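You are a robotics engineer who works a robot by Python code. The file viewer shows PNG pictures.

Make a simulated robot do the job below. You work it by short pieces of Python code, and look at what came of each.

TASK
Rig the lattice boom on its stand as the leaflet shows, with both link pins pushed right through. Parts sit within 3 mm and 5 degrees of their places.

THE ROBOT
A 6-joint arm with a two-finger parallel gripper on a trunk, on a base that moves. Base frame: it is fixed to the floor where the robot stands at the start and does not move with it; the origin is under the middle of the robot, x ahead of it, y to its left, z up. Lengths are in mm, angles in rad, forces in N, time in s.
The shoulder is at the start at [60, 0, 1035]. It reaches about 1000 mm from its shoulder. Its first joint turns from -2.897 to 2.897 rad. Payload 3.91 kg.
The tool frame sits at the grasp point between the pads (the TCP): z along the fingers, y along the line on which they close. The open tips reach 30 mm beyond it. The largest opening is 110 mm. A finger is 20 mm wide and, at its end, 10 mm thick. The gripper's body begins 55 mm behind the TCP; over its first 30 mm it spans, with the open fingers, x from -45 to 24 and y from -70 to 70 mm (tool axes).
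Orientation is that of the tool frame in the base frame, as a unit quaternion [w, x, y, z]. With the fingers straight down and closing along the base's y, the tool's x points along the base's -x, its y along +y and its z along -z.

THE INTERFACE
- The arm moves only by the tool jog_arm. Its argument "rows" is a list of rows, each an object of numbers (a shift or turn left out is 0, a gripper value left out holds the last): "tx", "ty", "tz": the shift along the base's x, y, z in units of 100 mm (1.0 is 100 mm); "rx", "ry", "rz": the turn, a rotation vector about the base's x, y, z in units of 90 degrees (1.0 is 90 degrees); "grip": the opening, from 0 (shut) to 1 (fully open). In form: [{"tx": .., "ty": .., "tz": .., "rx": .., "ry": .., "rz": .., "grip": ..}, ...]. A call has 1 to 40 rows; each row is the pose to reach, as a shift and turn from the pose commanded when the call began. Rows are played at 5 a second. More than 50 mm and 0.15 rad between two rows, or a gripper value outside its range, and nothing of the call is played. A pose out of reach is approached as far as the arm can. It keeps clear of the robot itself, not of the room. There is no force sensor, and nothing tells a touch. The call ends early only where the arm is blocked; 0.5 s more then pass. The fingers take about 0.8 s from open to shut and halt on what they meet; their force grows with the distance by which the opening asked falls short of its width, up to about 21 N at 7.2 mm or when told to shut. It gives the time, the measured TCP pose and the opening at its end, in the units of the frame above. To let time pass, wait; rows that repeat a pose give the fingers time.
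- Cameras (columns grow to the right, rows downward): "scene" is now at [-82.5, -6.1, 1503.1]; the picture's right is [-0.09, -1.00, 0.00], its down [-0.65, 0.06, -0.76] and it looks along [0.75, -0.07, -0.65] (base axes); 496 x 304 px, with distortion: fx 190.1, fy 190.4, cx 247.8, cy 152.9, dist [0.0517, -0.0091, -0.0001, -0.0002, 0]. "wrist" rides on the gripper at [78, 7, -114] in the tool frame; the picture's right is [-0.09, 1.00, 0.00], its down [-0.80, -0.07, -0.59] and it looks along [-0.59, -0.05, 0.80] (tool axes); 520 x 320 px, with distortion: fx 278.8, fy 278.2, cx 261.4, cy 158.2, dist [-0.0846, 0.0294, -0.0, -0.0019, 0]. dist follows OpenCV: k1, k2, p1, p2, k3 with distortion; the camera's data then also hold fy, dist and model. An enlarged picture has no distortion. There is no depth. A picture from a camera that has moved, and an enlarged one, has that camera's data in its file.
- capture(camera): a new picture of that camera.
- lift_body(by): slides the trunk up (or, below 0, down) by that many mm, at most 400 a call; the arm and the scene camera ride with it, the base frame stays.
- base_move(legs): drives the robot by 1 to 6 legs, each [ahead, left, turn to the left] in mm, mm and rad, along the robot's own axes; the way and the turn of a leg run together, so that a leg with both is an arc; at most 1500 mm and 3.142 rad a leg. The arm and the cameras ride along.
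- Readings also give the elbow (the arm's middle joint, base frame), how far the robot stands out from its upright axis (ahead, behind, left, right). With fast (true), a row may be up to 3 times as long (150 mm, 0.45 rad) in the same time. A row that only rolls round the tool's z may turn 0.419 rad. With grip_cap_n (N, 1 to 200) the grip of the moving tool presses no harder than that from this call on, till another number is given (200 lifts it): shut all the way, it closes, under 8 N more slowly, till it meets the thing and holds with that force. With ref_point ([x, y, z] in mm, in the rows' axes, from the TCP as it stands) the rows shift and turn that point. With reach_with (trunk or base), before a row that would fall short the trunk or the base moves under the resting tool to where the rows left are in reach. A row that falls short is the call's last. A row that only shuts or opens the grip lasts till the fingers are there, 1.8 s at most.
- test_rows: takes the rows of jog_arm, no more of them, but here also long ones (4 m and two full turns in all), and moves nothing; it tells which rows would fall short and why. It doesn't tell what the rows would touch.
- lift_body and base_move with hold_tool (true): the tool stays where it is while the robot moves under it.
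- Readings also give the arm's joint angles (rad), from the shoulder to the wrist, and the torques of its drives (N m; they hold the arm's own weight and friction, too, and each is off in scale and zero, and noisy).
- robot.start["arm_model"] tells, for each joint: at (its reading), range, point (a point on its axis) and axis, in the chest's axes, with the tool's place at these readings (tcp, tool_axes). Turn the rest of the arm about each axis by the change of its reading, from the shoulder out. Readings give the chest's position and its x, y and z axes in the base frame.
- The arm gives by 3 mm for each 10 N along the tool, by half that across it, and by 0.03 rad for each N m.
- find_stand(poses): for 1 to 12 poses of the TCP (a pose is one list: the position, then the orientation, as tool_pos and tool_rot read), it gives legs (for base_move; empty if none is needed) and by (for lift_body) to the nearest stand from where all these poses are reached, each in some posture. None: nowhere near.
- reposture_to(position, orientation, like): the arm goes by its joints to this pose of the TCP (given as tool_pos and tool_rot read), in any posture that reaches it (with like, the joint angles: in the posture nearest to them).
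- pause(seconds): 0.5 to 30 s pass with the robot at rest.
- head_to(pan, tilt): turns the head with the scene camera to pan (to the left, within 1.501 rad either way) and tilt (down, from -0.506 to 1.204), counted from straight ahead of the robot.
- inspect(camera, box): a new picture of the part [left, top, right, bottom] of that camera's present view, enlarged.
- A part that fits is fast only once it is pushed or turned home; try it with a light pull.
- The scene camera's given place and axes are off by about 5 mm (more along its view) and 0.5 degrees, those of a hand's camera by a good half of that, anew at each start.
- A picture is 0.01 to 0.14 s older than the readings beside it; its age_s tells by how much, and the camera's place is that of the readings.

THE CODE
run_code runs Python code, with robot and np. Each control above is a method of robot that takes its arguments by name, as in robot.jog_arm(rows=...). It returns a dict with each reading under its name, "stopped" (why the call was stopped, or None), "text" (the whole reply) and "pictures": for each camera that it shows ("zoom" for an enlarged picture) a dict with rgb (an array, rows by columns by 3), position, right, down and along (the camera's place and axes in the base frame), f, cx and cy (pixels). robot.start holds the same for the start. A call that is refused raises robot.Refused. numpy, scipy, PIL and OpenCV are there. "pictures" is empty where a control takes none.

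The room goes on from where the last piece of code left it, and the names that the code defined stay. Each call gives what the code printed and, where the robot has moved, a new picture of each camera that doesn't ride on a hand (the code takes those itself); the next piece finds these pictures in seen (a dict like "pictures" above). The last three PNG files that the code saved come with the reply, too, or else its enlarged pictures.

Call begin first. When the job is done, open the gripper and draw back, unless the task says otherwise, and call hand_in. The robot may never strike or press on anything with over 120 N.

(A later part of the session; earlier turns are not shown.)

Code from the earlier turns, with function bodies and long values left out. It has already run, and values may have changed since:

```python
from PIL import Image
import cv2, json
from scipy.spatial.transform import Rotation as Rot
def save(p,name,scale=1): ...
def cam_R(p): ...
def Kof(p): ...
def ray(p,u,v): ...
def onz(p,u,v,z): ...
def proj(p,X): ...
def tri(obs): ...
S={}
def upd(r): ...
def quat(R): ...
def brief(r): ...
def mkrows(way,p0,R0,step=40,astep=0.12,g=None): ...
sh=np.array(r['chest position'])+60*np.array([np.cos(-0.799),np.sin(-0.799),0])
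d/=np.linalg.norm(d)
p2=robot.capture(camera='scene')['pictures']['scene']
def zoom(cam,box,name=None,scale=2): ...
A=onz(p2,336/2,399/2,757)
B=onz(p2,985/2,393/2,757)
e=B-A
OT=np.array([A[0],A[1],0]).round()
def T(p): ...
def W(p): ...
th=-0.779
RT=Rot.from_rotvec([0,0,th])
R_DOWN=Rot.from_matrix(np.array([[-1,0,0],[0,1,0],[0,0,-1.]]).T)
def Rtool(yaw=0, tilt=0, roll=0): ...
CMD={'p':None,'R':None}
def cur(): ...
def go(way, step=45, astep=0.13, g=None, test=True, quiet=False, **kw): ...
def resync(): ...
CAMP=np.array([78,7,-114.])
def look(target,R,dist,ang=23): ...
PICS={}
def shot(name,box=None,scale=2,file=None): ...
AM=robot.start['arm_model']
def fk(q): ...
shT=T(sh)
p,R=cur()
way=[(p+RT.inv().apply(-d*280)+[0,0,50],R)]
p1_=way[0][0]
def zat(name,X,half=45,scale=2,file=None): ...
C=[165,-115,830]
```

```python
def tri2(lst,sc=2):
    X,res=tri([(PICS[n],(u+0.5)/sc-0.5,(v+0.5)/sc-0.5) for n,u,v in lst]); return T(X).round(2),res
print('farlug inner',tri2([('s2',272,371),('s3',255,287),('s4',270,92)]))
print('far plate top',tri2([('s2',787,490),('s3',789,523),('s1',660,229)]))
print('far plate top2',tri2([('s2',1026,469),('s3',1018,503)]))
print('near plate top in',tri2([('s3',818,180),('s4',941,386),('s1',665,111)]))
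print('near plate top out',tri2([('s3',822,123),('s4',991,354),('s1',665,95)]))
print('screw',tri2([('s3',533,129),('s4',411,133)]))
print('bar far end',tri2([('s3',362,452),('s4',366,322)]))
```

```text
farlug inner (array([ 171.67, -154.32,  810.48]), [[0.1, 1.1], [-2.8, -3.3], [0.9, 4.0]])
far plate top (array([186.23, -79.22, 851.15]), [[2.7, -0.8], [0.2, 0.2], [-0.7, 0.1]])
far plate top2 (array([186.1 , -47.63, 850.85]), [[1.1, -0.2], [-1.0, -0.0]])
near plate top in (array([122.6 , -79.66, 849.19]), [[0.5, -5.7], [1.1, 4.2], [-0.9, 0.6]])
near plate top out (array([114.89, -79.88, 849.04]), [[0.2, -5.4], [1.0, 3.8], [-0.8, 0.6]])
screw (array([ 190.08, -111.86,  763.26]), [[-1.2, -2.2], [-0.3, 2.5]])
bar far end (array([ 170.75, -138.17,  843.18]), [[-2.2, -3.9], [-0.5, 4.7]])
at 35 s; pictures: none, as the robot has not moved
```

```python
def settle(t=0.5):
    return upd(robot.pause(seconds=t))
C=[150,-100,815]
views=[(50,20,0,300),(90,0,0,300),(90,25,0,290),(90,-20,0,310),(130,10,0,300),(0,0,0,300),(0,-25,0,310),(0,35,0,280),(-45,10,0,300),(-90,0,0,310),(-90,-25,0,300)]
for i,(y,t,ro,dd) in enumerate(views):
    tgt=look(C,Rtool(y,t,ro),dd)
    print(i,tgt[0].round())
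    try:
        go(tgt); settle(); zat('c%d'%i,C,100,scale=0)
    except RuntimeError: pass
def sheet(names,file,cols=3,sc=1):
    ims=[Image.fromarray(PICS[n]['rgb'][:320,:520]) for n in names if n in PICS]
    im=Image.new('RGB',(520*cols,320*((len(ims)+cols-1)//cols)))
    for k,a in enumerate(ims): im.paste(a,(520*(k%cols),320*(k//cols)))
    im.save(file)
sheet(['c%d'%i for i in range(11)],'a.png')
```

```text
0 [  87. -167.  954.]
at [  86.7 -170.   954.9] err [-0.2 -2.6  1.1] [0.33 0.08 0.27] w 109.9 stop None q [-0.456, 0.641, 0.0, 1.543, 0.253, 0.654, -0.62]
1 [ 145. -139.  977.]
at [ 143.  -142.   976.2] err [-2.  -2.9 -0.7] [0.13 0.32 0.17] w 109.9 stop None q [-0.511, 0.826, 0.0, 1.127, 0.005, 1.19, -1.087]
2 [ 145. -196.  939.]
at [ 142.1 -200.7  938.1] err [-3.3 -4.3 -0.4] [0.19 0.31 0.27] w 109.9 stop None q [-0.262, 0.82, 0.0, 1.239, 0.506, 1.037, -1.587]
3 [145. -82. 991.]
at [141.9 -84.1 992. ] err [-2.7 -2.2  1.5] [ 0.36  0.44 -0.22] w 109.9 stop None q [-0.677, 0.951, 0.0, 0.925, -0.267, 1.487, -0.862]
4 [ 189. -154.  968.]
at [ 188.2 -156.7  965.9] err [-0.9 -2.4 -1.8] [0.24 0.19 0.24] w 109.9 stop None q [-0.405, 0.942, 0.0, 0.908, 0.175, 1.349, -1.934]
5 [111. -95. 977.]
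at [109.8 -96.4 977.3] err [-1.1 -1.4  0.4] [ 0.13 -0.32  0.22] w 109.9 stop None q [-0.606, 0.798, 0.0, 1.182, -0.002, 1.155, 0.583]
6 [183. -95. 988.]
at [180.5 -97.7 988.8] err [-2.9 -3.1  0.5] [ 0.23 -0.2   0.17] w 109.9 stop None q [-0.487, 1.148, 0.0, 0.469, 0.202, 1.906, 0.49]
7 [ 42. -96. 915.]
at [ 40.  -98.4 915.8] err [-2.1 -2.6  1.2] [0.03 0.06 0.28] w 109.9 stop None q [-0.689, 0.716, 0.0, 1.929, -1.587, 0.358, 2.155]
8 [106. -49. 968.]
at [105.4 -51.9 965.9] err [-1.  -2.6 -1.8] [ 0.05 -0.13  0.05] w 109.9 stop None q [-0.73, 0.84, 0.0, 1.18, -0.194, 1.114, 1.578]
9 [155. -57. 986.]
at [154.8 -59.2 985.4] err [-0.6 -2.2 -0.7] [-0.26 -0.02  0.28] w 109.9 stop None q [-0.62, 0.911, 0.0, 0.937, -0.005, 1.292, 2.164]
10 [ 155. -133.  978.]
at [ 154.8 -135.6  977.5] err [-0.2 -2.6 -0.8] [-0.13 -0.38 -0.04] w 109.9 stop None q [-0.37, 0.808, 0.0, 1.133, 0.461, 1.084, 1.724]
at 61 s; pictures: scene, a.png
```

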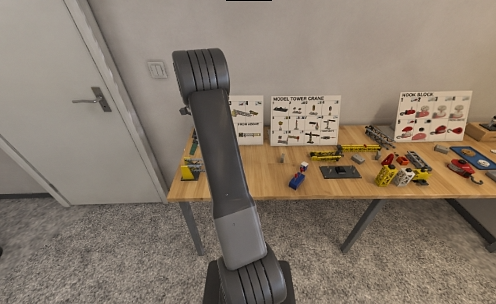

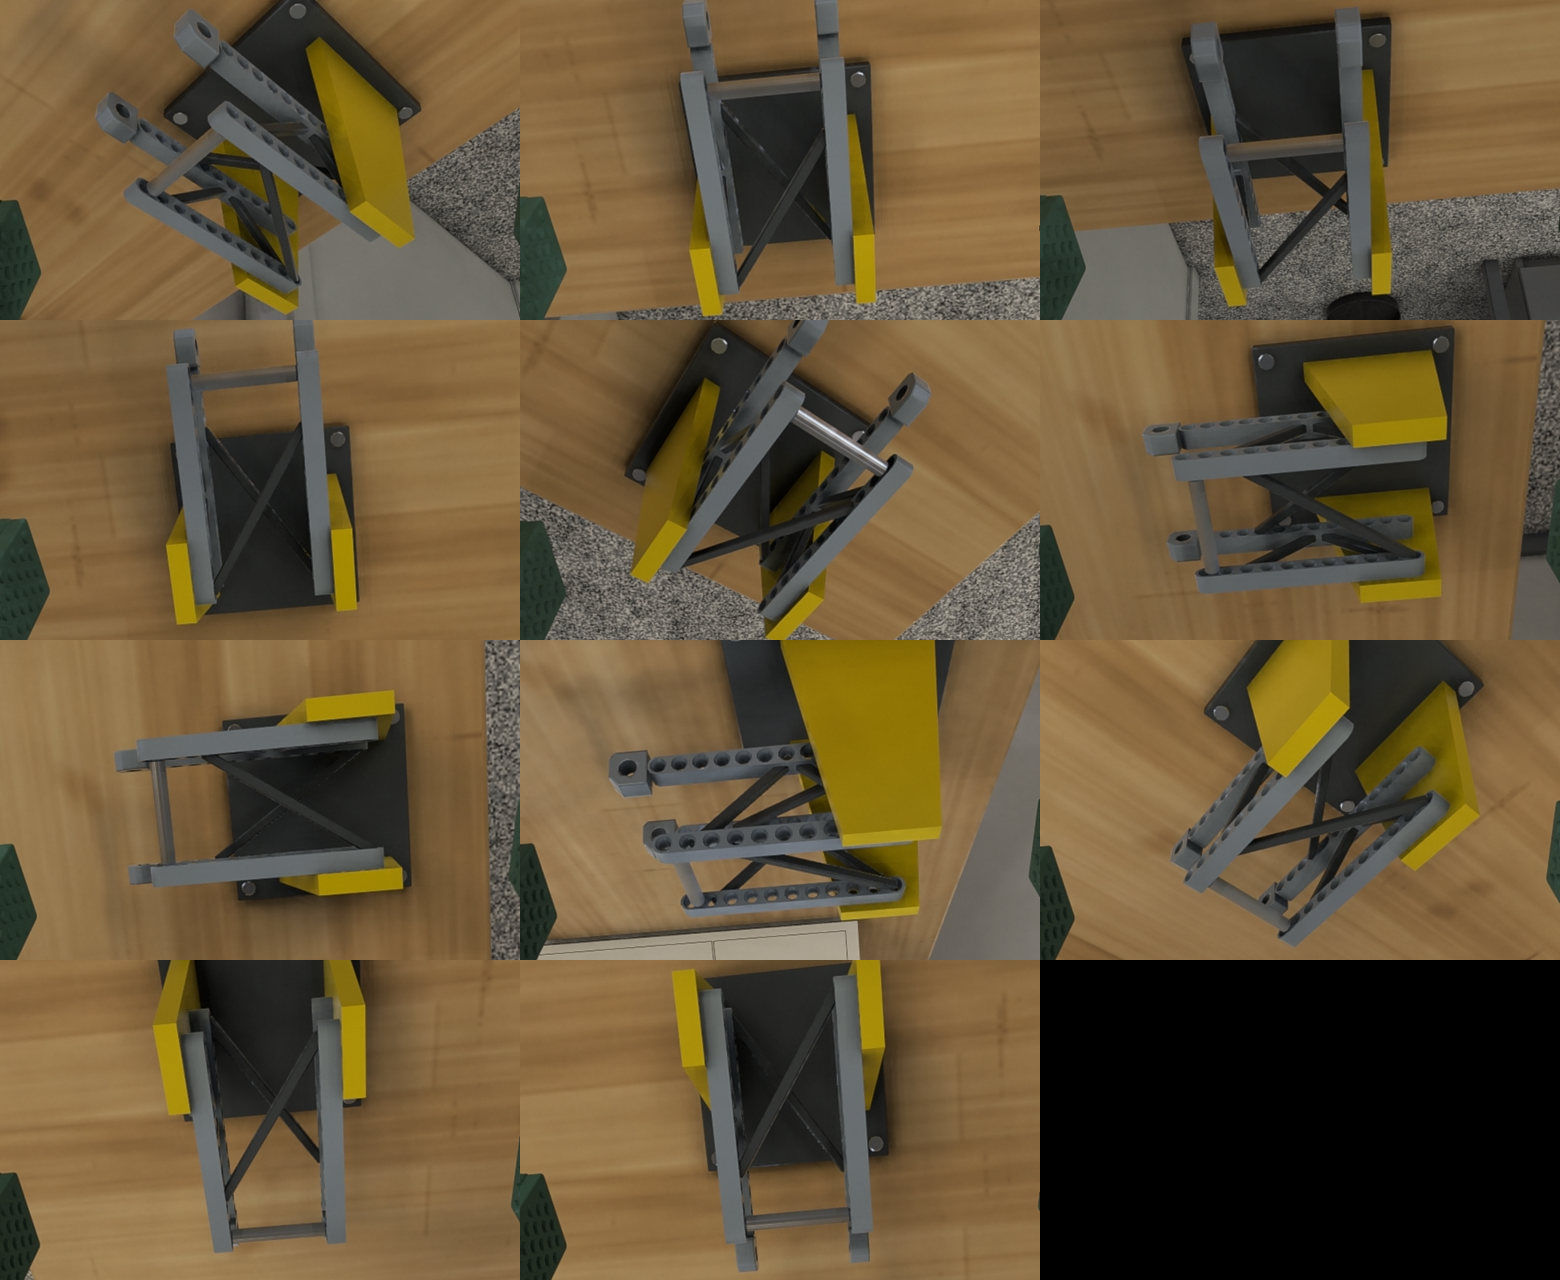

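```python
from scipy.optimize import least_squares
from scipy.ndimage import map_coordinates, gaussian_filter
from scipy.spatial import ConvexHull
RTm=RT.as_matrix()
CAL=np.zeros(6)
def camT(p,cal=None,dv=None):
    cal=CAL if cal is None else cal
    R=cam_R(p); U,_,Vt=np.linalg.svd(R); R=RTm.T@(U@Vt); o=T(p['position'])
    if p.get('scene'): cal=p.get('cal',np.zeros(6))
    o=o+R@cal[:3]; R=R@Rot.from_rotvec(cal[3:]).as_matrix()
    if dv is None: dv=p.get('dv')
    if dv is not None:
        Q=Rot.from_rotvec(dv[3:]).as_matrix(); tp=T(p['tp']); o=tp+Q@(o-tp)+dv[:3]; R=Q@R
    return o,R
def pj(p,X,cal=None,dv=None):
    o,R=camT(p,cal,dv); Xc=(np.atleast_2d(X)-o)@R
    if p.get('dist') is not None:
        return cv2.projectPoints(Xc,np.zeros(3),np.zeros(3),Kof(p),np.array(p['dist'],float))[0][:,0]
    return Xc[:,:2]/Xc[:,2:]*p['f']+[p['cx'],p['cy']]
def rayT(p,u,v):
    o,R=camT(p)
    if p.get('dist') is not None: xy=cv2.undistortPointsIter(np.array([[[u,v]]],float),Kof(p),np.array(p['dist'],float),None,None,(3,50,1e-9))[0,0]
    else: xy=[(u-p['cx'])/p['f'],(v-p['cy'])/p['f']]
    w=R@np.array([xy[0],xy[1],1]); return o,w/np.linalg.norm(w)
def tri2(lst,sc=2):
    A=np.zeros((3,3));b=np.zeros(3);uv=[]
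    for n,u,v in lst:
        u=(u+0.5)/sc-0.5;v=(v+0.5)/sc-0.5;uv.append([u,v]);o,w=rayT(PICS[n],u,v);M=np.eye(3)-np.outer(w,w);A+=M;b+=M@o
    X=np.linalg.solve(A,b); return X.round(2),[np.round(pj(PICS[l[0]],X)[0]-q,1).tolist() for l,q in zip(lst,uv)]
def onpl(n,u,v,axis,val,sc=2):
    o,w=rayT(PICS[n],(u+0.5)/sc-0.5,(v+0.5)/sc-0.5); return (o+w*(val-o[axis])/w[axis]).round(2)
def box(x0,x1,y0,y1,z0,z1): return np.array([[x,y,z] for x in (x0,x1) for y in (y0,y1) for z in (z0,z1)],float)
def visible(o,P,solids,eps=0.4):
    vis=np.ones(len(P),bool); D=P-o; L=np.linalg.norm(D,axis=1)
    for V in solids:
        E=ConvexHull(V).equations; n=E[:,:3]; c=E[:,3]+eps
        num=-(n@o+c); den=D@n.T
        with np.errstate(divide='ignore',invalid='ignore'): t=num[None,:]/den
        t0=np.max(np.where(den<0,t,-1e9),1); t1=np.min(np.where(den>0,t,1e9),1)
        vis&=~((t0<t1)&(t0<1)&(t1>0))
    return vis
def seg(a,b,n=8):
    a=np.array(a,float);b=np.array(b,float);t=np.linspace(0.12,0.88,n)[:,None]; return a+(b-a)*t,np.tile((b-a)/np.linalg.norm(b-a),(n,1))
def circ(c,r,ax,n=12,a0=0,a1=360):
    t=np.radians(np.linspace(a0,a1,n,endpoint=(a1-a0<360))); i,j=[k for k in range(3) if k!=ax]
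    P=np.tile(np.array(c,float),(n,1));D=np.zeros((n,3));P[:,i]+=r*np.cos(t);P[:,j]+=r*np.sin(t);D[:,i]=-np.sin(t);D[:,j]=np.cos(t);return P,D
def cat(L): return np.concatenate([a for a,b in L]),np.concatenate([b for a,b in L])
def findedges(p,P,D,vis,rad,cal=None,dv=None,thr=2.0):
    if 'sm' not in p: p['sm']=gaussian_filter(p['rgb'].astype(float),(0.7,0.7,0))
    uv=pj(p,P,cal,dv); t=pj(p,P+D*0.5,cal,dv)-uv; ln=np.linalg.norm(t,axis=1); t/=ln[:,None]+1e-9; n=np.stack([-t[:,1],t[:,0]],1)
    H,Wd=p['rgb'].shape[:2]; ok=vis&(uv[:,0]>rad+2)&(uv[:,0]<Wd-rad-3)&(uv[:,1]>rad+2)&(uv[:,1]<H-rad-3)
    s=np.arange(-rad-0.5,rad+0.51,0.25); prof=0
    for k in (-1.5,0,1.5):
        Q=uv[:,None,:]+n[:,None,:]*s[None,:,None]+t[:,None,:]*k
        prof=prof+np.stack([map_coordinates(p['sm'][...,c],[Q[...,1],Q[...,0]],order=1,mode='nearest') for c in range(3)],-1)/3
    g=np.linalg.norm(prof[:,4:]-prof[:,:-4],axis=-1); s2=s[2:-2]
    gw=g*np.exp(-0.5*(s2/(rad*0.9))**2); k=np.argmax(gw,1); idx=np.arange(len(P))
    for _ in range(3):
        kk=np.clip(k,1,len(s2)-2); k=kk+np.argmax(np.stack([g[idx,kk-1],g[idx,kk],g[idx,kk+1]],1),1)-1
    ok&=(k>0)&(k<len(s2)-1); k=np.clip(k,1,len(s2)-2); ok&=g[idx,k]>thr
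    a,b,c=g[idx,k-1],g[idx,k],g[idx,k+1]; off=s2[k]+0.25*np.clip(0.5*(a-c)/(a-2*b+c-1e-9),-1,1)
    return np.where(ok)[0],(uv+n*off[:,None])[ok],n[ok]
def fit(model,x0,names,free=None,fitcal=False,fitdv=False,rads=(8,5,3,2,2),sdv=(0.3,0.0015),prior=None,verbose=True):
    global CAL
    keys=list(x0); free=keys if free is None else free; x=dict(x0); cal=CAL.copy(); nv=len(names); dvs=np.zeros((nv,6))
    for rad in rads:
        P,D,sol=model(x); M=[]
        for i,n in enumerate(names):
            p=PICS[n]; o,_=camT(p,cal,dvs[i]); M.append(findedges(p,P,D,visible(o,P,sol),rad,cal,dvs[i]))
        def unpack(z):
            xx=dict(x); xx.update(zip(free,z[:len(free)])); k=len(free); c=cal; dd=dvs
            if fitcal: c=z[k:k+6]*[1,1,1,.003,.003,.003];k+=6
            if fitdv: dd=z[k:].reshape(nv,6)*([sdv[0]]*3+[sdv[1]]*3)
            return xx,c,dd
        def res(z,raw=False):
            xx,c,dd=unpack(z); P=model(xx)[0]; out=[]
            for i,n in enumerate(names):
                idx,q,nn=M[i]; out.append(((pj(PICS[n],P[idx],c,dd[i])-q)*nn).sum(1) if len(idx) else np.zeros(0))
            if raw: return out
            e=np.concatenate(out); s=max(0.4,rad/5); e=np.sign(e)*s*np.sqrt(np.log1p((e/s)**2))
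            ex=[e]
            if fitdv: ex.append(z[-6*nv:]*1.0)
            if fitcal: ex.append(z[len(free):len(free)+6]*0.05)
            ex.append(np.array([(xx[k]-x0[k])*(prior or {}).get(k,0.02) for k in free]))
            return np.concatenate(ex)
        z=np.r_[[x[k] for k in free],cal/[1,1,1,.003,.003,.003] if fitcal else [],(dvs/([sdv[0]]*3+[sdv[1]]*3)).ravel() if fitdv else []]
        so=least_squares(res,z,max_nfev=12,x_scale=1.0,method='trf'); x,cal,dvs=unpack(so.x)
        rr=res(so.x,True)
    if verbose:
        print({k:round(float(x[k]),2) for k in free}); print('med res',[(n,len(a),round(float(np.median(np.abs(a))),2)) for n,a in zip(names,rr) if len(a)])
        if fitcal: print('cal',cal[:3],np.degrees(cal[3:]))
        if fitdv: print(np.c_[dvs[:,:3],np.degrees(dvs[:,3:])].round(2))
    return x,cal,dvs
def overlay(model,x,name,file=None,sc=2,cal=None,dv=None,rot=False):
    p=PICS[name]; P,D,sol=model(x); o,_=camT(p,cal,dv); v=visible(o,P,sol); uv=pj(p,P[v],cal,dv)
    im=cv2.resize(p['rgb'],None,fx=sc,fy=sc,interpolation=cv2.INTER_CUBIC)
    for a in uv:
        if np.all(np.abs(a)<3000): cv2.circle(im,(int(round(((a[0]+.5)*sc-.5)*16)),int(round(((a[1]+.5)*sc-.5)*16))),18,(255,0,0),-1,cv2.LINE_AA,4)
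    if file: Image.fromarray(im).save(file)
    return im
def place(x,L,sol):
    R=Rot.from_euler('xyz',[x.get('rx',0),x.get('ry',0),x.get('rz',0)],degrees=True).as_matrix(); t=np.array([x['X'],x['Y'],x['Z']])
    P,D=cat(L); return P@R.T+t,D@R.T,[s@R.T+t for s in sol]
def stand(x):
    L=[];sol=[]
    for s in (-1,1):
        a,b=s*x['pi'],s*x['po']; y0,y1,zt=x['py0'],x['py1'],x['pz']
        L+=[seg([a,y0,zt],[a,y1,zt]),seg([b,y0,zt],[b,y1,zt]),seg([a,y0,zt],[b,y0,zt],4),seg([a,y1,zt],[b,y1,zt],4)]
        sol.append(np.array([[xx,yy,zz] for xx in (a,b) for yy,zz in [(y0,zt),(y1,zt),(y1+1,x['bz']),(y0-30,x['bz']),(y0-30,x['bz']+10)]]))
        for zc,ya,yb in ((0,-8,80),(-32,-8,80)):
            sol.append(box(s*x['ci'],s*x['co'],ya,yb,zc-3.7,zc+3.7))
        L+=[seg([s*x['ci'],-2,x['ch']],[s*x['ci'],76,x['ch']],12),seg([s*x['co'],-2,x['ch']],[s*x['co'],52,x['ch']],10)]
        sol.append(box(s*x['ci'],s*x['co'],-23,-9,-39,-25))
    w,y0,y1,z=x['bw'],x['by0'],x['by1'],x['bz']
    for s in (-1,1):
        for yy in (x['sy0'],x['sy1']): L.append(circ([s*x['sx'],yy,x['sz']],x['sr'],2,10))
    sol.append(box(-21,21,-2.5,2.5,-2.5,2.5))
    return place(x,L,sol)
xs=dict(X=150.5,Y=-138,Z=843,rz=0,pi=28,po=35.7,py0=58.5,py1=90.4,pz=7,bz=-81,ci=20.2,co=27.8,ch=3.7,bw=45,by0=20,by1=110,sx=39.5,sy0=26,sy1=104,sz=-79.7,sr=3.3)
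ims=[overlay(stand,xs,'c%d'%i,sc=1)[:320] for i in range(11)]
Image.fromarray(np.vstack([np.hstack(ims[0:3]),np.hstack(ims[3:6]),np.hstack(ims[6:9])])).save('a.png')
```

```text
at 61 s; pictures: a.png
```

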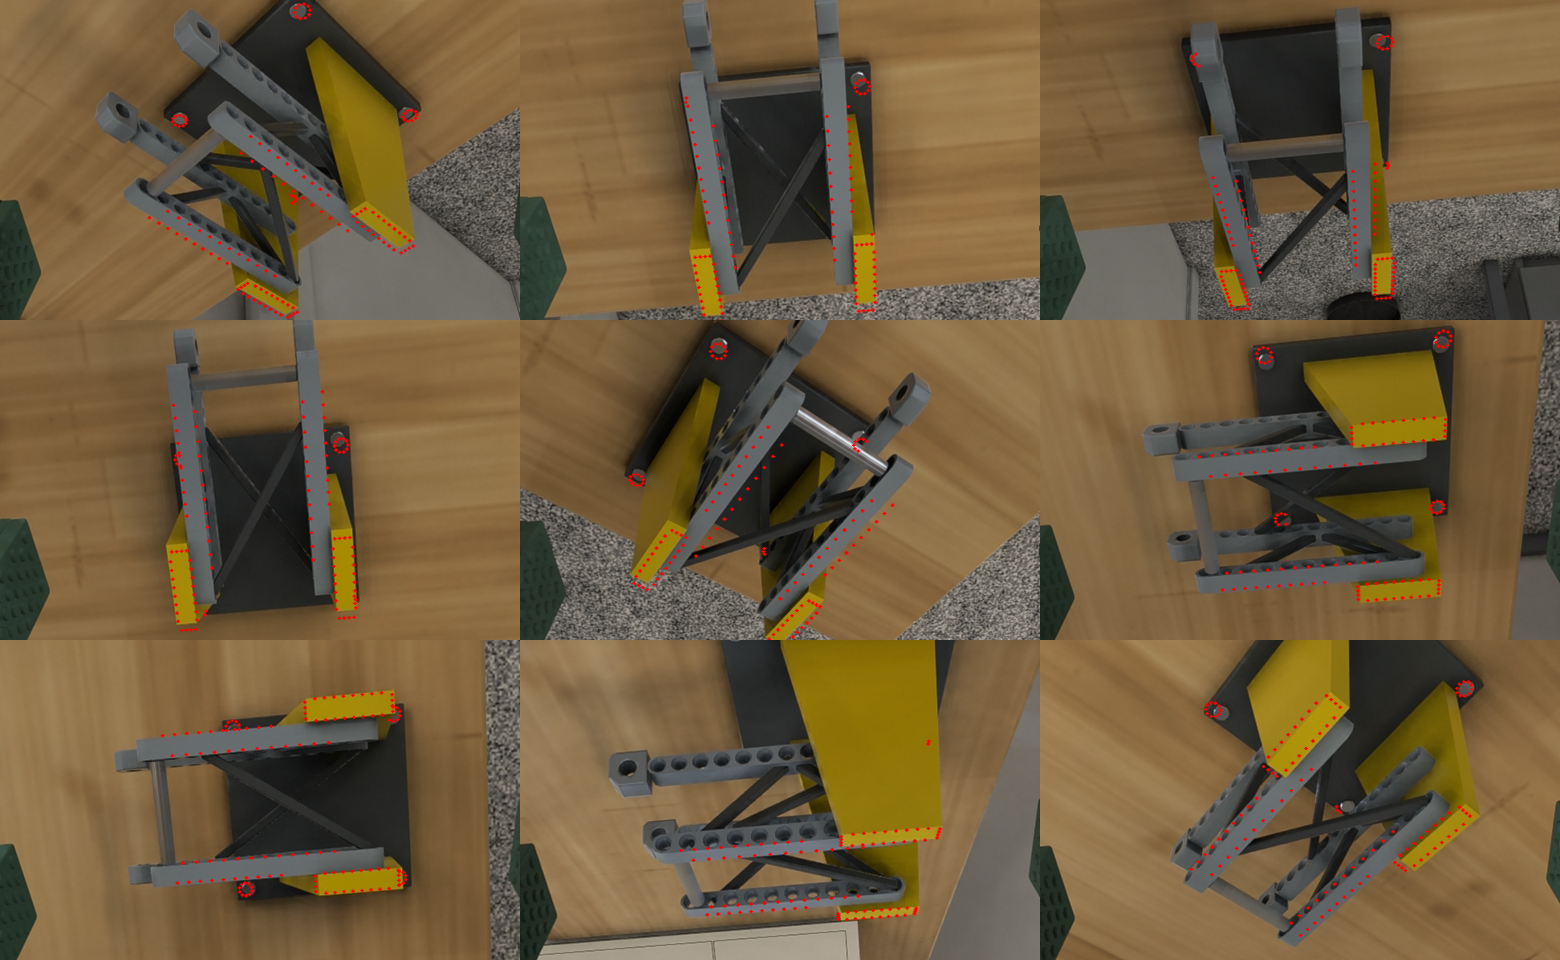

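```python
def stand(x,beams=True):
    L=[];sol=[]
    Q=Rot.from_euler('x',-x['inc'],degrees=True).as_matrix()
    for s in (-1,1):
        a,b=s*x['pi'],s*x['po']; y0,y1,zt=x['py0'],x['py1'],x['pz']
        L+=[seg([a,y0,zt],[a,y1,zt]),seg([b,y0,zt],[b,y1,zt]),seg([a,y0,zt],[b,y0,zt],4),seg([a,y1,zt],[b,y1,zt],4)]
        sol.append(np.array([[xx,yy,zz] for xx in (a,b) for yy,zz in [(y0,zt),(y1,zt),(y1+1,x['bz']),(y0-30,x['bz']),(y0-30,x['bz']+10)]]))
        for zc,ya,yb in ((0,-8,80),(-32,-8,80)):
            sol.append(box(s*x['ci'],s*x['co'],ya,yb,zc-3.7,zc+3.7)@Q.T)
        if beams:
            for P,D in [seg([s*x['ci'],-2,x['ch']],[s*x['ci'],76,x['ch']],12),seg([s*x['co'],-2,x['ch']],[s*x['co'],52,x['ch']],10)]: L.append((P@Q.T,D@Q.T))
        sol.append(box(s*x['ci'],s*x['co'],-23,-9,-39,-25)@Q.T)
    for s in (-1,1):
        for yy in (x['sy0'],x['sy1']): L.append(circ([s*x['sx'],yy,x['sz']],x['sr'],2,10))
    sol.append(box(-21,21,-2.5,2.5,-2.5,2.5))
    return place(x,L,sol)
xs['inc']=0
names=['c%d'%i for i in range(11)]
import time; t0=time.time()
x1,cal,dvs=fit(lambda x:stand(x,False),xs,names,free=['X','Y','Z','rz','pi','po','py1','sx','sy0','sy1','sz'],fitcal=True,rads=(9,6,4,3))
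CAL=cal
x1,cal,dvs=fit(lambda x:stand(x,False),x1,names,free=['X','Y','Z','rz','pi','po','py1','sx','sy0','sy1','sz','sr'],fitcal=True,fitdv=True,rads=(4,3,2))
print(time.time()-t0)
ims=[overlay(stand,x1,'c%d'%i,sc=1,cal=cal,dv=dvs[i])[:320] for i in range(11)]
Image.fromarray(np.vstack([np.hstack(ims[0:3]),np.hstack(ims[3:6]),np.hstack(ims[6:9])])).save('a.png')
```

```text
{'X': 153.4, 'Y': -139.3, 'Z': 843.16, 'rz': 0.8, 'pi': 27.72, 'po': 35.77, 'py1': 90.38, 'sx': 37.83, 'sy0': 26.63, 'sy1': 102.44, 'sz': -77.75}
med res [('c0', 74, 1.84), ('c1', 54, 0.43), ('c2', 58, 1.92), ('c3', 63, 0.34), ('c4', 69, 0.31), ('c5', 84, 0.7), ('c6', 69, 0.24), ('c7', 48, 0.93), ('c8', 71, 0.5), ('c9', 54, 0.15), ('c10', 57, 0.2)]
cal [-1.603  1.645  4.075] [ 0.087  0.066 -0.281]
{'X': 153.2, 'Y': -139.38, 'Z': 843.45, 'rz': 0.26, 'pi': 27.76, 'po': 35.8, 'py1': 90.39, 'sx': 37.79, 'sy0': 26.71, 'sy1': 102.27, 'sz': -77.16, 'sr': 3.36}
med res [('c0', 76, 0.11), ('c1', 58, 0.22), ('c2', 62, 0.19), ('c3', 61, 0.16), ('c4', 68, 0.09), ('c5', 82, 0.15), ('c6', 71, 0.14), ('c7', 48, 0.19), ('c8', 71, 0.1), ('c9', 54, 0.14), ('c10', 57, 0.17)]
cal [-0.858  1.87   3.539] [ 0.057 -0.191  0.202]
[[ 0.36  0.15  0.4   0.07 -0.07 -0.04]
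 [ 0.13  0.34  0.03  0.08 -0.02 -0.02]
 [-0.48 -0.14 -0.   -0.03  0.07  0.09]
 [ 0.18 -0.07 -0.05 -0.02 -0.05  0.01]
 [ 0.01 -0.09 -0.06 -0.03 -0.01  0.  ]
 [-0.2   0.02  0.06  0.    0.05  0.03]
 [-0.08 -0.13  0.02 -0.02  0.03 -0.01]
 [-0.18 -0.08 -0.35 -0.02  0.06 -0.02]
 [ 0.11 -0.09  0.   -0.03 -0.06 -0.  ]
 [ 0.12  0.06 -0.    0.01 -0.01  0.01]
 [ 0.02  0.03 -0.05  0.02  0.01 -0.01]]
18.31760048866272
at 61 s; pictures: a.png
```

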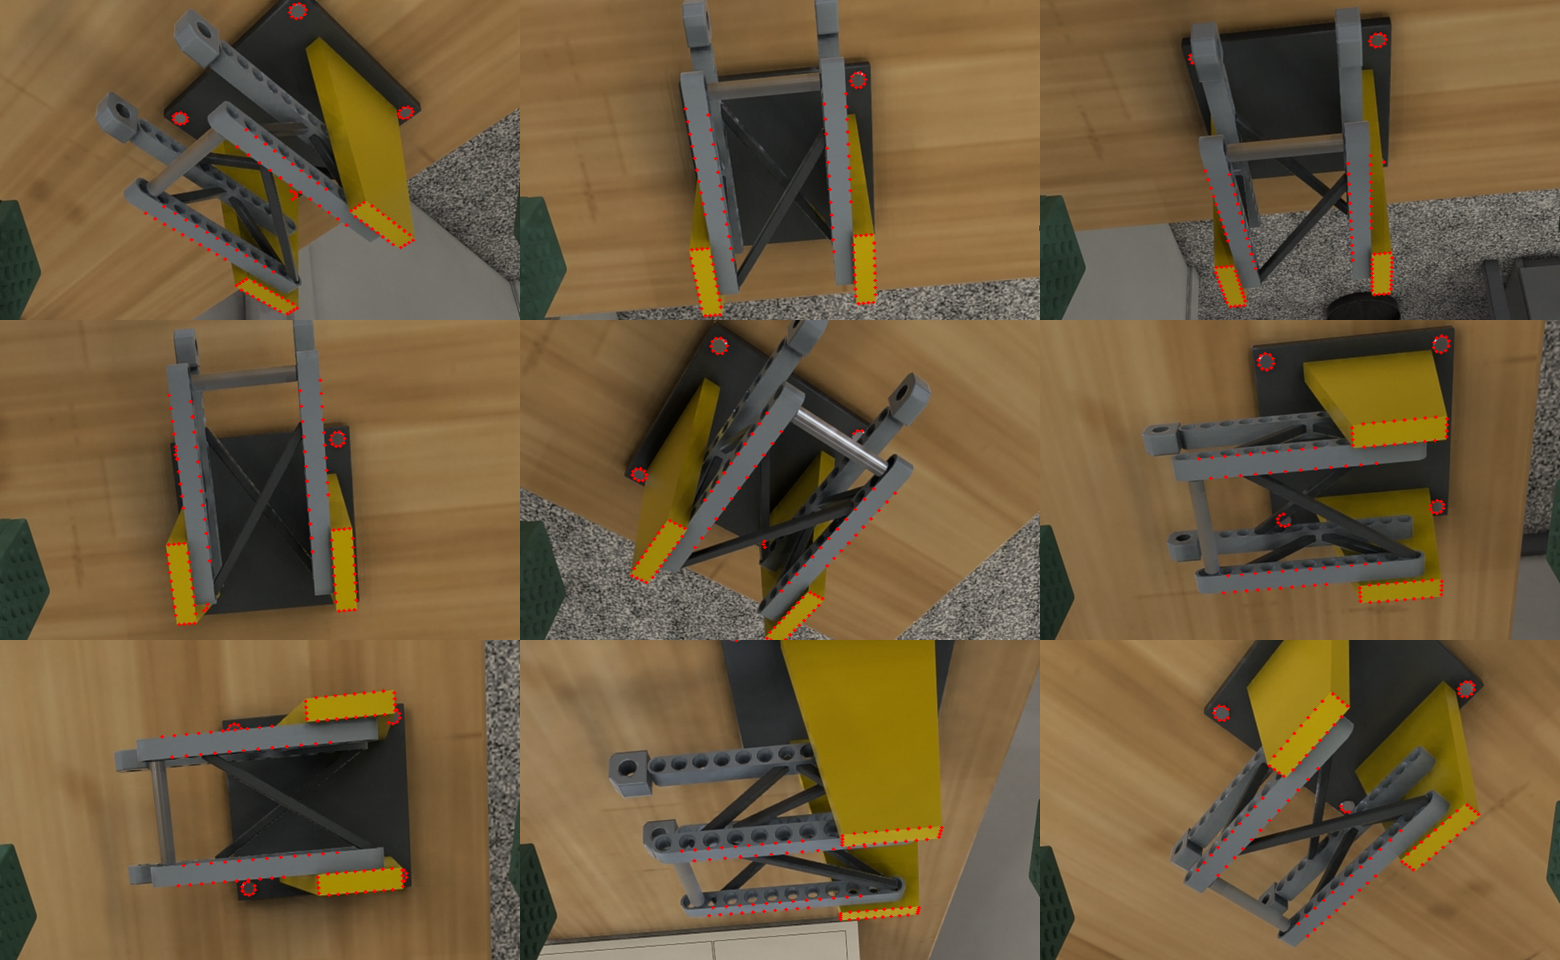

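```python
CAL=cal
for n,dv in zip(names,dvs): PICS[n]['dv']=dv
print('farlug inner',tri2([('s3',255,287),('s4',270,92),('c5',(1184-1040)*2,(541-320)*2),('c0',119*2,107*2)]))
print('nearlug outer',tri2([('s3',172,12),('c7',(627-520)*2,(768-640)*2),('c5',(1160-1040)*2,(429-320)*2),('c0',205*2,30*2)]))
def stand(x):
    L=[];sol=[]
    for s in (-1,1):
        a,b=s*x['pi'],s*x['po']; y0,y1,zt=x['py0'],x['py1'],x['pz']
        L+=[seg([a,y0,zt],[a,y1,zt]),seg([b,y0,zt],[b,y1,zt]),seg([a,y0,zt],[b,y0,zt],4),seg([a,y1,zt],[b,y1,zt],4)]
        sol.append(np.array([[xx,yy,zz] for xx in (a,b) for yy,zz in [(y0,zt),(y1,zt),(y1+1,-78),(y0-30,-78),(y0-30,-68)]]))
        zu=x['zu'];zl=x['hz']
        sol.append(box(s*x['ci'],s*x['co'],-7,82,zu-3.7,zu+3.7));sol.append(box(s*x['ci'],s*x['co'],-9,82,zl-3.7,zl+3.7))
        L+=[seg([s*x['ci'],-4,zu+3.7],[s*x['ci'],76,zu+3.7+x['dz']],12),seg([s*x['co'],-4,zu+3.7],[s*x['co'],52,zu+3.7+x['dz']*0.7],10)]
        sol.append(box(s*x['ci'],s*x['co'],x['hy']-7,x['hy']+7,zl-7,zl+7))
        for xx in (x['li'],x['lo']): L.append(circ([s*xx,x['hy'],zl],x['hr'],0,16))
        for xx in (x['ci'],x['co']):
            for k in range(0,7): L.append(circ([s*xx,x['ty']+8*k,zu+x['dz']*k/10],x['tr'],0,8))
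    for s in (-1,1):
        for yy in (x['sy0'],x['sy1']): L.append(circ([s*x['sx'],yy,x['sz']],x['sr'],2,10))
    sol.append(box(-21,21,-2.5,2.5,-2.5,2.5))
    return place(x,L,sol)
print('tech holes',tri2([('s3',268,189),('s4',622,73),('c7',(661-520)*2,(842-640)*2)]),tri2([('s3',635,153),('s4',845,272)]))
print('bar far end',tri2([('s3',362,452),('s4',366,322)]))
```

```text
farlug inner (array([ 174.3 , -154.77,  811.05]), [[0.9, -3.5], [-3.6, 0.2], [-1.5, -1.7], [0.6, 3.9]])
nearlug outer (array([ 125.05, -154.47,  812.92]), [[1.3, -4.4], [-0.6, 1.0], [-0.7, 0.2], [-0.9, 1.5]])
tech holes (array([ 125.47, -142.2 ,  843.88]), [[1.0, -4.1], [-1.5, 0.4], [-0.3, 2.1]]) (array([ 124.77, -101.34,  845.33]), [[-0.7, -1.4], [-0.3, 1.4]])
bar far end (array([ 171.15, -139.19,  846.13]), [[-1.1, -2.0], [-0.2, 2.4]])
at 61 s; pictures: none, as the robot has not moved
```

```python
for n in names: PICS[n].pop('dv')
x2=dict(x1); x2.update(zu=0.5,hz=-31.5,hy=-15.2,li=20.5,lo=28,hr=2.8,ty=-2.8,tr=2.7,dz=0,ci=20,co=27.6)
nm=names+['s2','s3','s4']
t0=time.time()
x2,cal,dvs=fit(stand,x2,nm,free=['X','Y','Z','rz','zu','hz','hy','li','lo','hr','ty','tr','dz','ci','co','pi','po','sz'],fitcal=True,fitdv=True,rads=(5,3,2,2))
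print(time.time()-t0)
ims=[overlay(stand,x2,n,sc=2,cal=cal,dv=dvs[nm.index(n)])[:640] for n in ['c0','c7','s3','c4']]
Image.fromarray(np.vstack([np.hstack(ims[0:2]),np.hstack(ims[2:4])])).save('a.png')
```

```text
{'X': 153.22, 'Y': -139.5, 'Z': 843.92, 'rz': 0.19, 'zu': -0.04, 'hz': -31.35, 'hy': -14.92, 'li': 20.5, 'lo': 28.07, 'hr': 3.1, 'ty': -2.38, 'tr': 3.69, 'dz': 0.09, 'ci': 19.92, 'co': 27.84, 'pi': 27.77, 'po': 35.81, 'sz': -77.23}
med res [('c0', 245, 0.24), ('c1', 288, 0.26), ('c2', 271, 0.23), ('c3', 293, 0.21), ('c4', 258, 0.3), ('c5', 272, 0.3), ('c6', 282, 0.19), ('c7', 199, 0.22), ('c8', 251, 0.24), ('c9', 250, 0.25), ('c10', 268, 0.23), ('s2', 216, 0.24), ('s3', 170, 0.24), ('s4', 177, 0.31)]
cal [-0.652  2.235  3.008] [ 0.085 -0.245  0.255]
[[ 0.66  0.27  0.58  0.04 -0.08 -0.01]
 [ 0.18  0.4  -0.21  0.09 -0.04 -0.03]
 [-0.56 -0.09  0.1  -0.01  0.04  0.06]
 [ 0.24 -0.21 -0.15 -0.03 -0.06  0.03]
 [ 0.07 -0.11 -0.01 -0.02  0.    0.04]
 [-0.19 -0.09  0.21 -0.01  0.02  0.  ]
 [-0.09 -0.27  0.02 -0.03  0.04 -0.01]
 [-0.14 -0.22 -0.24  0.02  0.03 -0.06]
 [ 0.22 -0.24  0.09 -0.05 -0.07 -0.02]
 [ 0.19 -0.09  0.02 -0.02 -0.02  0.03]
 [ 0.08  0.03 -0.19  0.02  0.   -0.01]
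 [-0.08  0.04  0.29  0.02  0.05 -0.05]
 [-0.65  0.45 -0.6   0.04  0.07  0.06]
 [ 0.08  0.14  0.08  0.01 -0.02  0.01]]
49.49952721595764
at 61 s; pictures: none, as the robot has not moved
```

View /workdir/runs/start0/a.png

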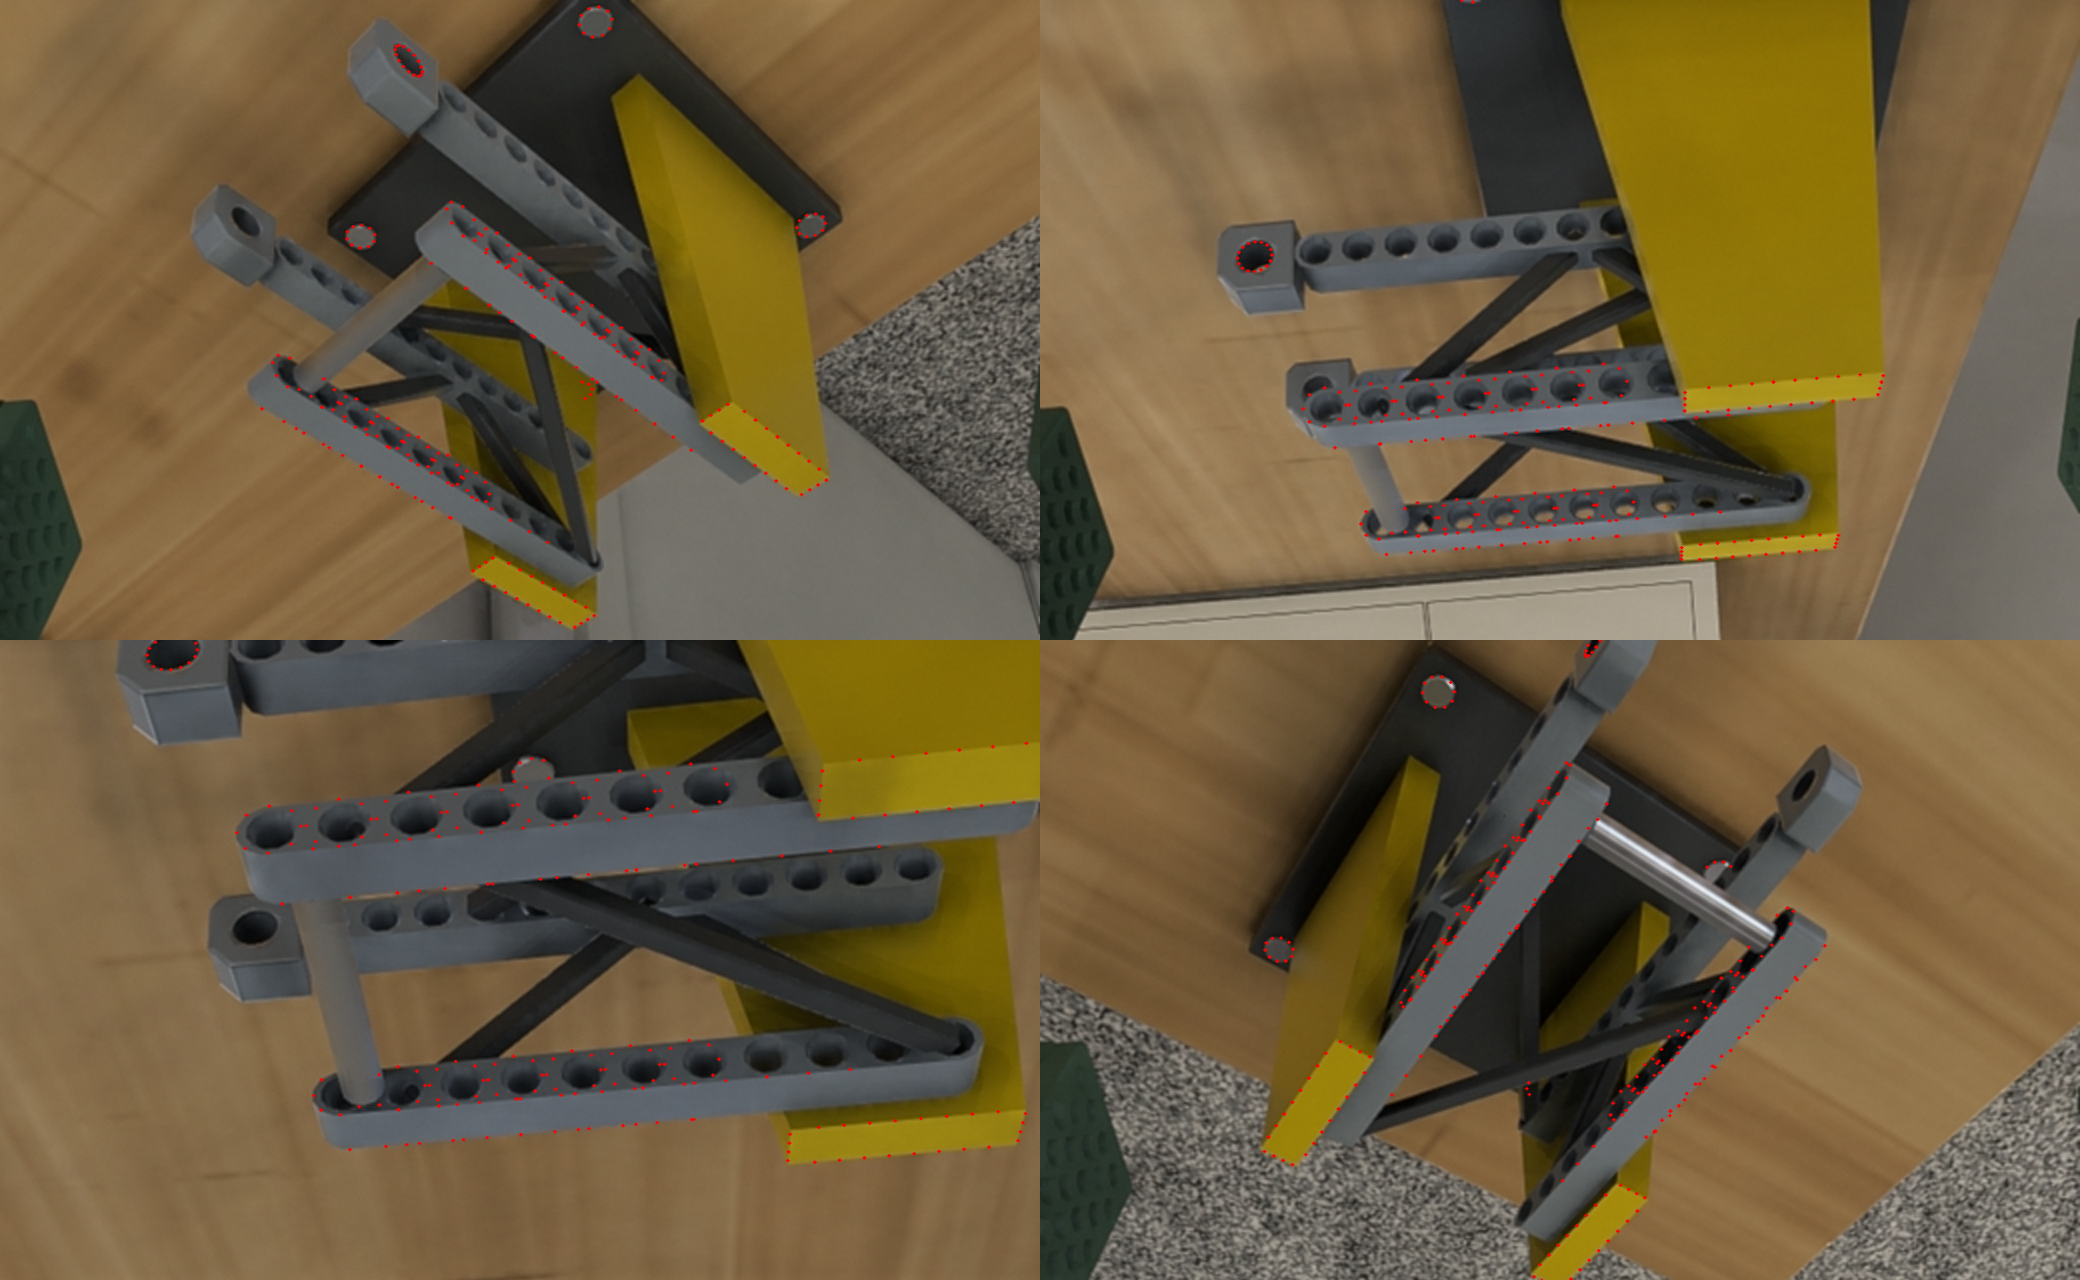

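```python
CAL=cal
def rv2m(v): return cv2.Rodrigues(np.array(v,float))[0]
def camT(p,cal=None,dv=None):
    cal=CAL if cal is None else cal
    if '_R' not in p:
        U,_,Vt=np.linalg.svd(cam_R(p)); p['_R']=RTm.T@(U@Vt); p['_o']=T(p['position']); p['_tp']=T(p['tp']) if 'tp' in p else p['_o']
    R=p['_R'];o=p['_o']
    if p.get('scene'): cal=SCAL
    o=o+R@cal[:3]; R=R@rv2m(cal[3:])
    if dv is None: dv=p.get('dv')
    if dv is not None:
        Q=rv2m(dv[3:]); tp=p['_tp']; o=tp+Q@(o-tp)+dv[:3]; R=Q@R
    return o,R
SCAL=np.zeros(6)
# D rows may carry a 4th column: signed radius of a cylinder whose outline is meant
def cyl(a,b,r,n=8):
    P,D=seg(a,b,n); return np.r_[P,P],np.c_[np.r_[D,D],np.r_[[r]*n,[-r]*n]]
def cat(L): return np.concatenate([a for a,b in L]),np.concatenate([b if b.shape[1]==4 else np.c_[b,np.zeros(len(b))] for a,b in L])
def place(x,L,sol):
    R=Rot.from_euler('xyz',[x.get('rx',0),x.get('ry',0),x.get('rz',0)],degrees=True).as_matrix(); t=np.array([x['X'],x['Y'],x['Z']])
    P,D=cat(L); return P@R.T+t,np.c_[D[:,:3]@R.T,D[:,3]],[s@R.T+t for s in sol]
def eff(P,D,o):
    n=np.cross(D[:,:3],P-o); n/=np.linalg.norm(n,axis=1)[:,None]+1e-9; return P+n*D[:,3:]
def fit(model,x0,names,free=None,fitcal=False,fitdv=False,rads=(8,5,3,2,2),sdv=(0.3,0.0012),prior=None,verbose=True):
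    keys=list(x0); free=keys if free is None else free; x=dict(x0); cal=CAL.copy(); nv=len(names); dvs=np.zeros((nv,6))
    if not fitdv: dvs=np.array([PICS[n].get('dv',np.zeros(6)) for n in names])
    sv=np.array([sdv[0]]*3+[sdv[1]]*3); sc=np.array([1,1,1,.003,.003,.003]); nf=len(free)
    for rad in rads:
        P,D,sol=model(x); M=[]
        for i,n in enumerate(names):
            p=PICS[n]; o,_=camT(p,cal,dvs[i]); Pe=eff(P,D,o); vis=visible(o,Pe,sol)
            if p.get('mask') is not None: vis&=p['mask'](pj(p,Pe,cal,dvs[i]))
            M.append(findedges(p,Pe,D[:,:3],vis,rad,cal,dvs[i]))
        z=np.r_[[x[k] for k in free],cal/sc if fitcal else [],(dvs/sv).ravel() if fitdv else []]
        def unpack(z):
            xx=dict(x); xx.update(zip(free,z[:nf])); k=nf; c=cal; dd=dvs
            if fitcal: c=z[k:k+6]*sc;k+=6
            if fitdv: dd=z[k:].reshape(nv,6)*sv
            return xx,c,dd
        def raw(z,PD=None):
            xx,c,dd=unpack(z); P,D=PD or model(xx)[:2]; out=[]
            for i,n in enumerate(names):
                idx,q,nn=M[i]; p=PICS[n]
                out.append(((pj(p,eff(P[idx],D[idx],camT(p,c,dd[i])[0]),c,dd[i])-q)*nn).sum(1) if len(idx) else np.zeros(0))
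            return out
        rr=raw(z); own=np.concatenate([[i]*len(a) for i,a in enumerate(rr)]); e0=np.concatenate(rr); J=np.zeros((len(e0),len(z))); h=1e-2; PD=model(x)[:2]
        k0=nf+(6 if fitcal else 0)
        for k in range(k0):
            zz=z.copy();zz[k]+=h; J[:,k]=(np.concatenate(raw(zz,None if k<nf else PD))-e0)/h
        if fitdv:
            for k in range(6):
                zz=z.copy();zz[k0+k::6]+=h; dj=(np.concatenate(raw(zz,PD))-e0)/h; J[np.arange(len(e0)),k0+k+6*own.astype(int)]=dj
        w0=np.r_[[(prior or {}).get(k,0.02) for k in free],[0.05]*6 if fitcal else [],[1.0]*(6*nv) if fitdv else []]
        zr=np.r_[[x0[k] for k in free],np.zeros(len(z)-nf)]; dz=np.zeros(len(z)); s=max(0.4,rad/4)
        for it in range(12):
            e=e0+J@dz; w=1/(1+(e/s)**2) if it else np.ones(len(e))
            H=(J*w[:,None]).T@J+np.diag(w0**2); dz=np.linalg.solve(H,-(J*w[:,None]).T@e0-w0**2*(z-zr))
        z=z+dz; x,cal,dvs=unpack(z); rr=raw(z)
    if verbose:
        sd=np.sqrt(np.diag(np.linalg.inv(H)))
        print(' '.join('%s=%.2f(%.2f)'%(k,x[k],sd[i]) for i,k in enumerate(free))); print(' res',[(n,len(a),round(float(np.median(np.abs(a))),2)) for n,a in zip(names,rr) if len(a)])
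        if fitcal: print('cal',cal[:3],np.degrees(cal[3:]))
        if fitdv: print(' dv',np.abs(dvs[:,:3]).max(1).round(2))
    return x,cal,dvs
def overlay(model,x,name,file=None,sc=2,cal=None,dv=None):
    p=PICS[name]; P,D,sol=model(x); o,_=camT(p,cal,dv); P=eff(P,D,o); v=visible(o,P,sol); uv=pj(p,P[v],cal,dv)
    im=cv2.resize(p['rgb'],None,fx=sc,fy=sc,interpolation=cv2.INTER_CUBIC)
    for a in uv:
        if np.all(np.abs(a)<3000): cv2.circle(im,(int(round(((a[0]+.5)*sc-.5)*16)),int(round(((a[1]+.5)*sc-.5)*16))),18,(255,0,0),-1,cv2.LINE_AA,4)
    if file: Image.fromarray(im).save(file)
    return im
def ovs(model,x,names,file='a.png',sc=1.5,cols=2):
    ims=[overlay(model,x,n,sc=sc) for n in names]; h=int(320*sc);w=int(520*sc)
    im=Image.new('RGB',(w*cols,h*((len(ims)+cols-1)//cols)))
    for k,a in enumerate(ims): im.paste(Image.fromarray(a[:h,:w]),(w*(k%cols),h*(k//cols)))
    im.save(file)
def stand(x):
    L=[];sol=[]
    for s in (-1,1):
        a,b=s*x['pi'],s*x['po']; y0,y1,zt=x['py0'],x['py1'],x['pz']
        L+=[seg([a,y0,zt],[a,y1,zt]),seg([b,y0,zt],[b,y1,zt]),seg([a,y0,zt],[b,y0,zt],4),seg([a,y1,zt],[b,y1,zt],4)]
        sol.append(np.array([[xx,yy,zz] for xx in (a,b) for yy,zz in [(y0,zt),(y1,zt),(y1+1,-78),(y0-30,-78),(y0-30,-68)]]))
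        zu=x['zu'];zl=x['hz']
        sol.append(box(s*x['ci'],s*x['co'],-6,82,zu-3.7,zu+3.7));sol.append(box(s*x['ci'],s*x['co'],-9,82,zl-3.7,zl+3.7))
        L+=[seg([s*x['ci'],-4,zu+3.7],[s*x['ci'],76,zu+3.7],12),seg([s*x['co'],-4,zu+3.7],[s*x['co'],52,zu+3.7],10)]
        sol.append(box(s*x['li'],s*x['lo'],x['hy']-7,x['hy']+7,zl-7,zl+7))
        for xx in (x['li'],x['lo']): L.append(circ([s*xx,x['hy'],zl],x['hr'],0,16))
    for s in (-1,1):
        for yy in (x['sy0'],x['sy1']): L.append(circ([s*x['sx'],yy,x['sz']],x['sr'],2,10))
    L.append(cyl([-20,x['by'],x['bzz']],[20,x['by'],x['bzz']],x['br'],12))
    sol.append(box(-21,21,x['by']-1.8,x['by']+1.8,-1.8,1.8))
    return place(x,L,sol)
x2.update(by=0.5,bzz=0,br=2.5)
t0=time.time()
x3,cal,dvs=fit(stand,x2,nm,free=['X','Y','Z','rz','zu','hz','hy','li','lo','hr','ci','co','pi','po','sz','by','bzz','br','py1','sy0','sy1','sx'],fitcal=True,fitdv=True,rads=(4,3,2,2))
print(time.time()-t0)
CAL=cal
for n,dv in zip(nm,dvs): PICS[n]['dv']=dv
ovs(stand,x3,['c0','c1','s3','s2'],'b.png')
```

```text
X=153.14(0.12) Y=-139.23(0.17) Z=844.31(0.32) rz=0.09(0.10) zu=-0.06(0.06) hz=-32.14(0.22) hy=-16.01(0.36) li=20.03(0.10) lo=28.35(0.14) hr=3.18(0.04) ci=20.16(0.10) co=28.16(0.13) pi=28.14(0.13) po=36.28(0.17) sz=-78.48(0.44) by=0.15(0.28) bzz=-0.09(0.10) br=2.97(0.02) py1=90.81(0.16) sy0=26.23(0.18) sy1=102.88(0.25) sx=38.33(0.19)
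 res [('c0', 175, 0.16), ('c1', 160, 0.18), ('c2', 164, 0.17), ('c3', 175, 0.18), ('c4', 153, 0.14), ('c5', 183, 0.19), ('c6', 179, 0.16), ('c7', 142, 0.2), ('c8', 168, 0.14), ('c9', 139, 0.17), ('c10', 163, 0.2), ('s2', 138, 0.18), ('s3', 136, 0.19), ('s4', 116, 0.18)]
cal [-0.304  3.326 -0.655] [ 0.127 -0.327  0.323]
 dv [0.64 0.56 0.64 0.25 0.17 0.24 0.31 0.29 0.28 0.15 0.12 0.61 0.66 0.38]
1.8400497436523438
at 61 s; pictures: b.png
```

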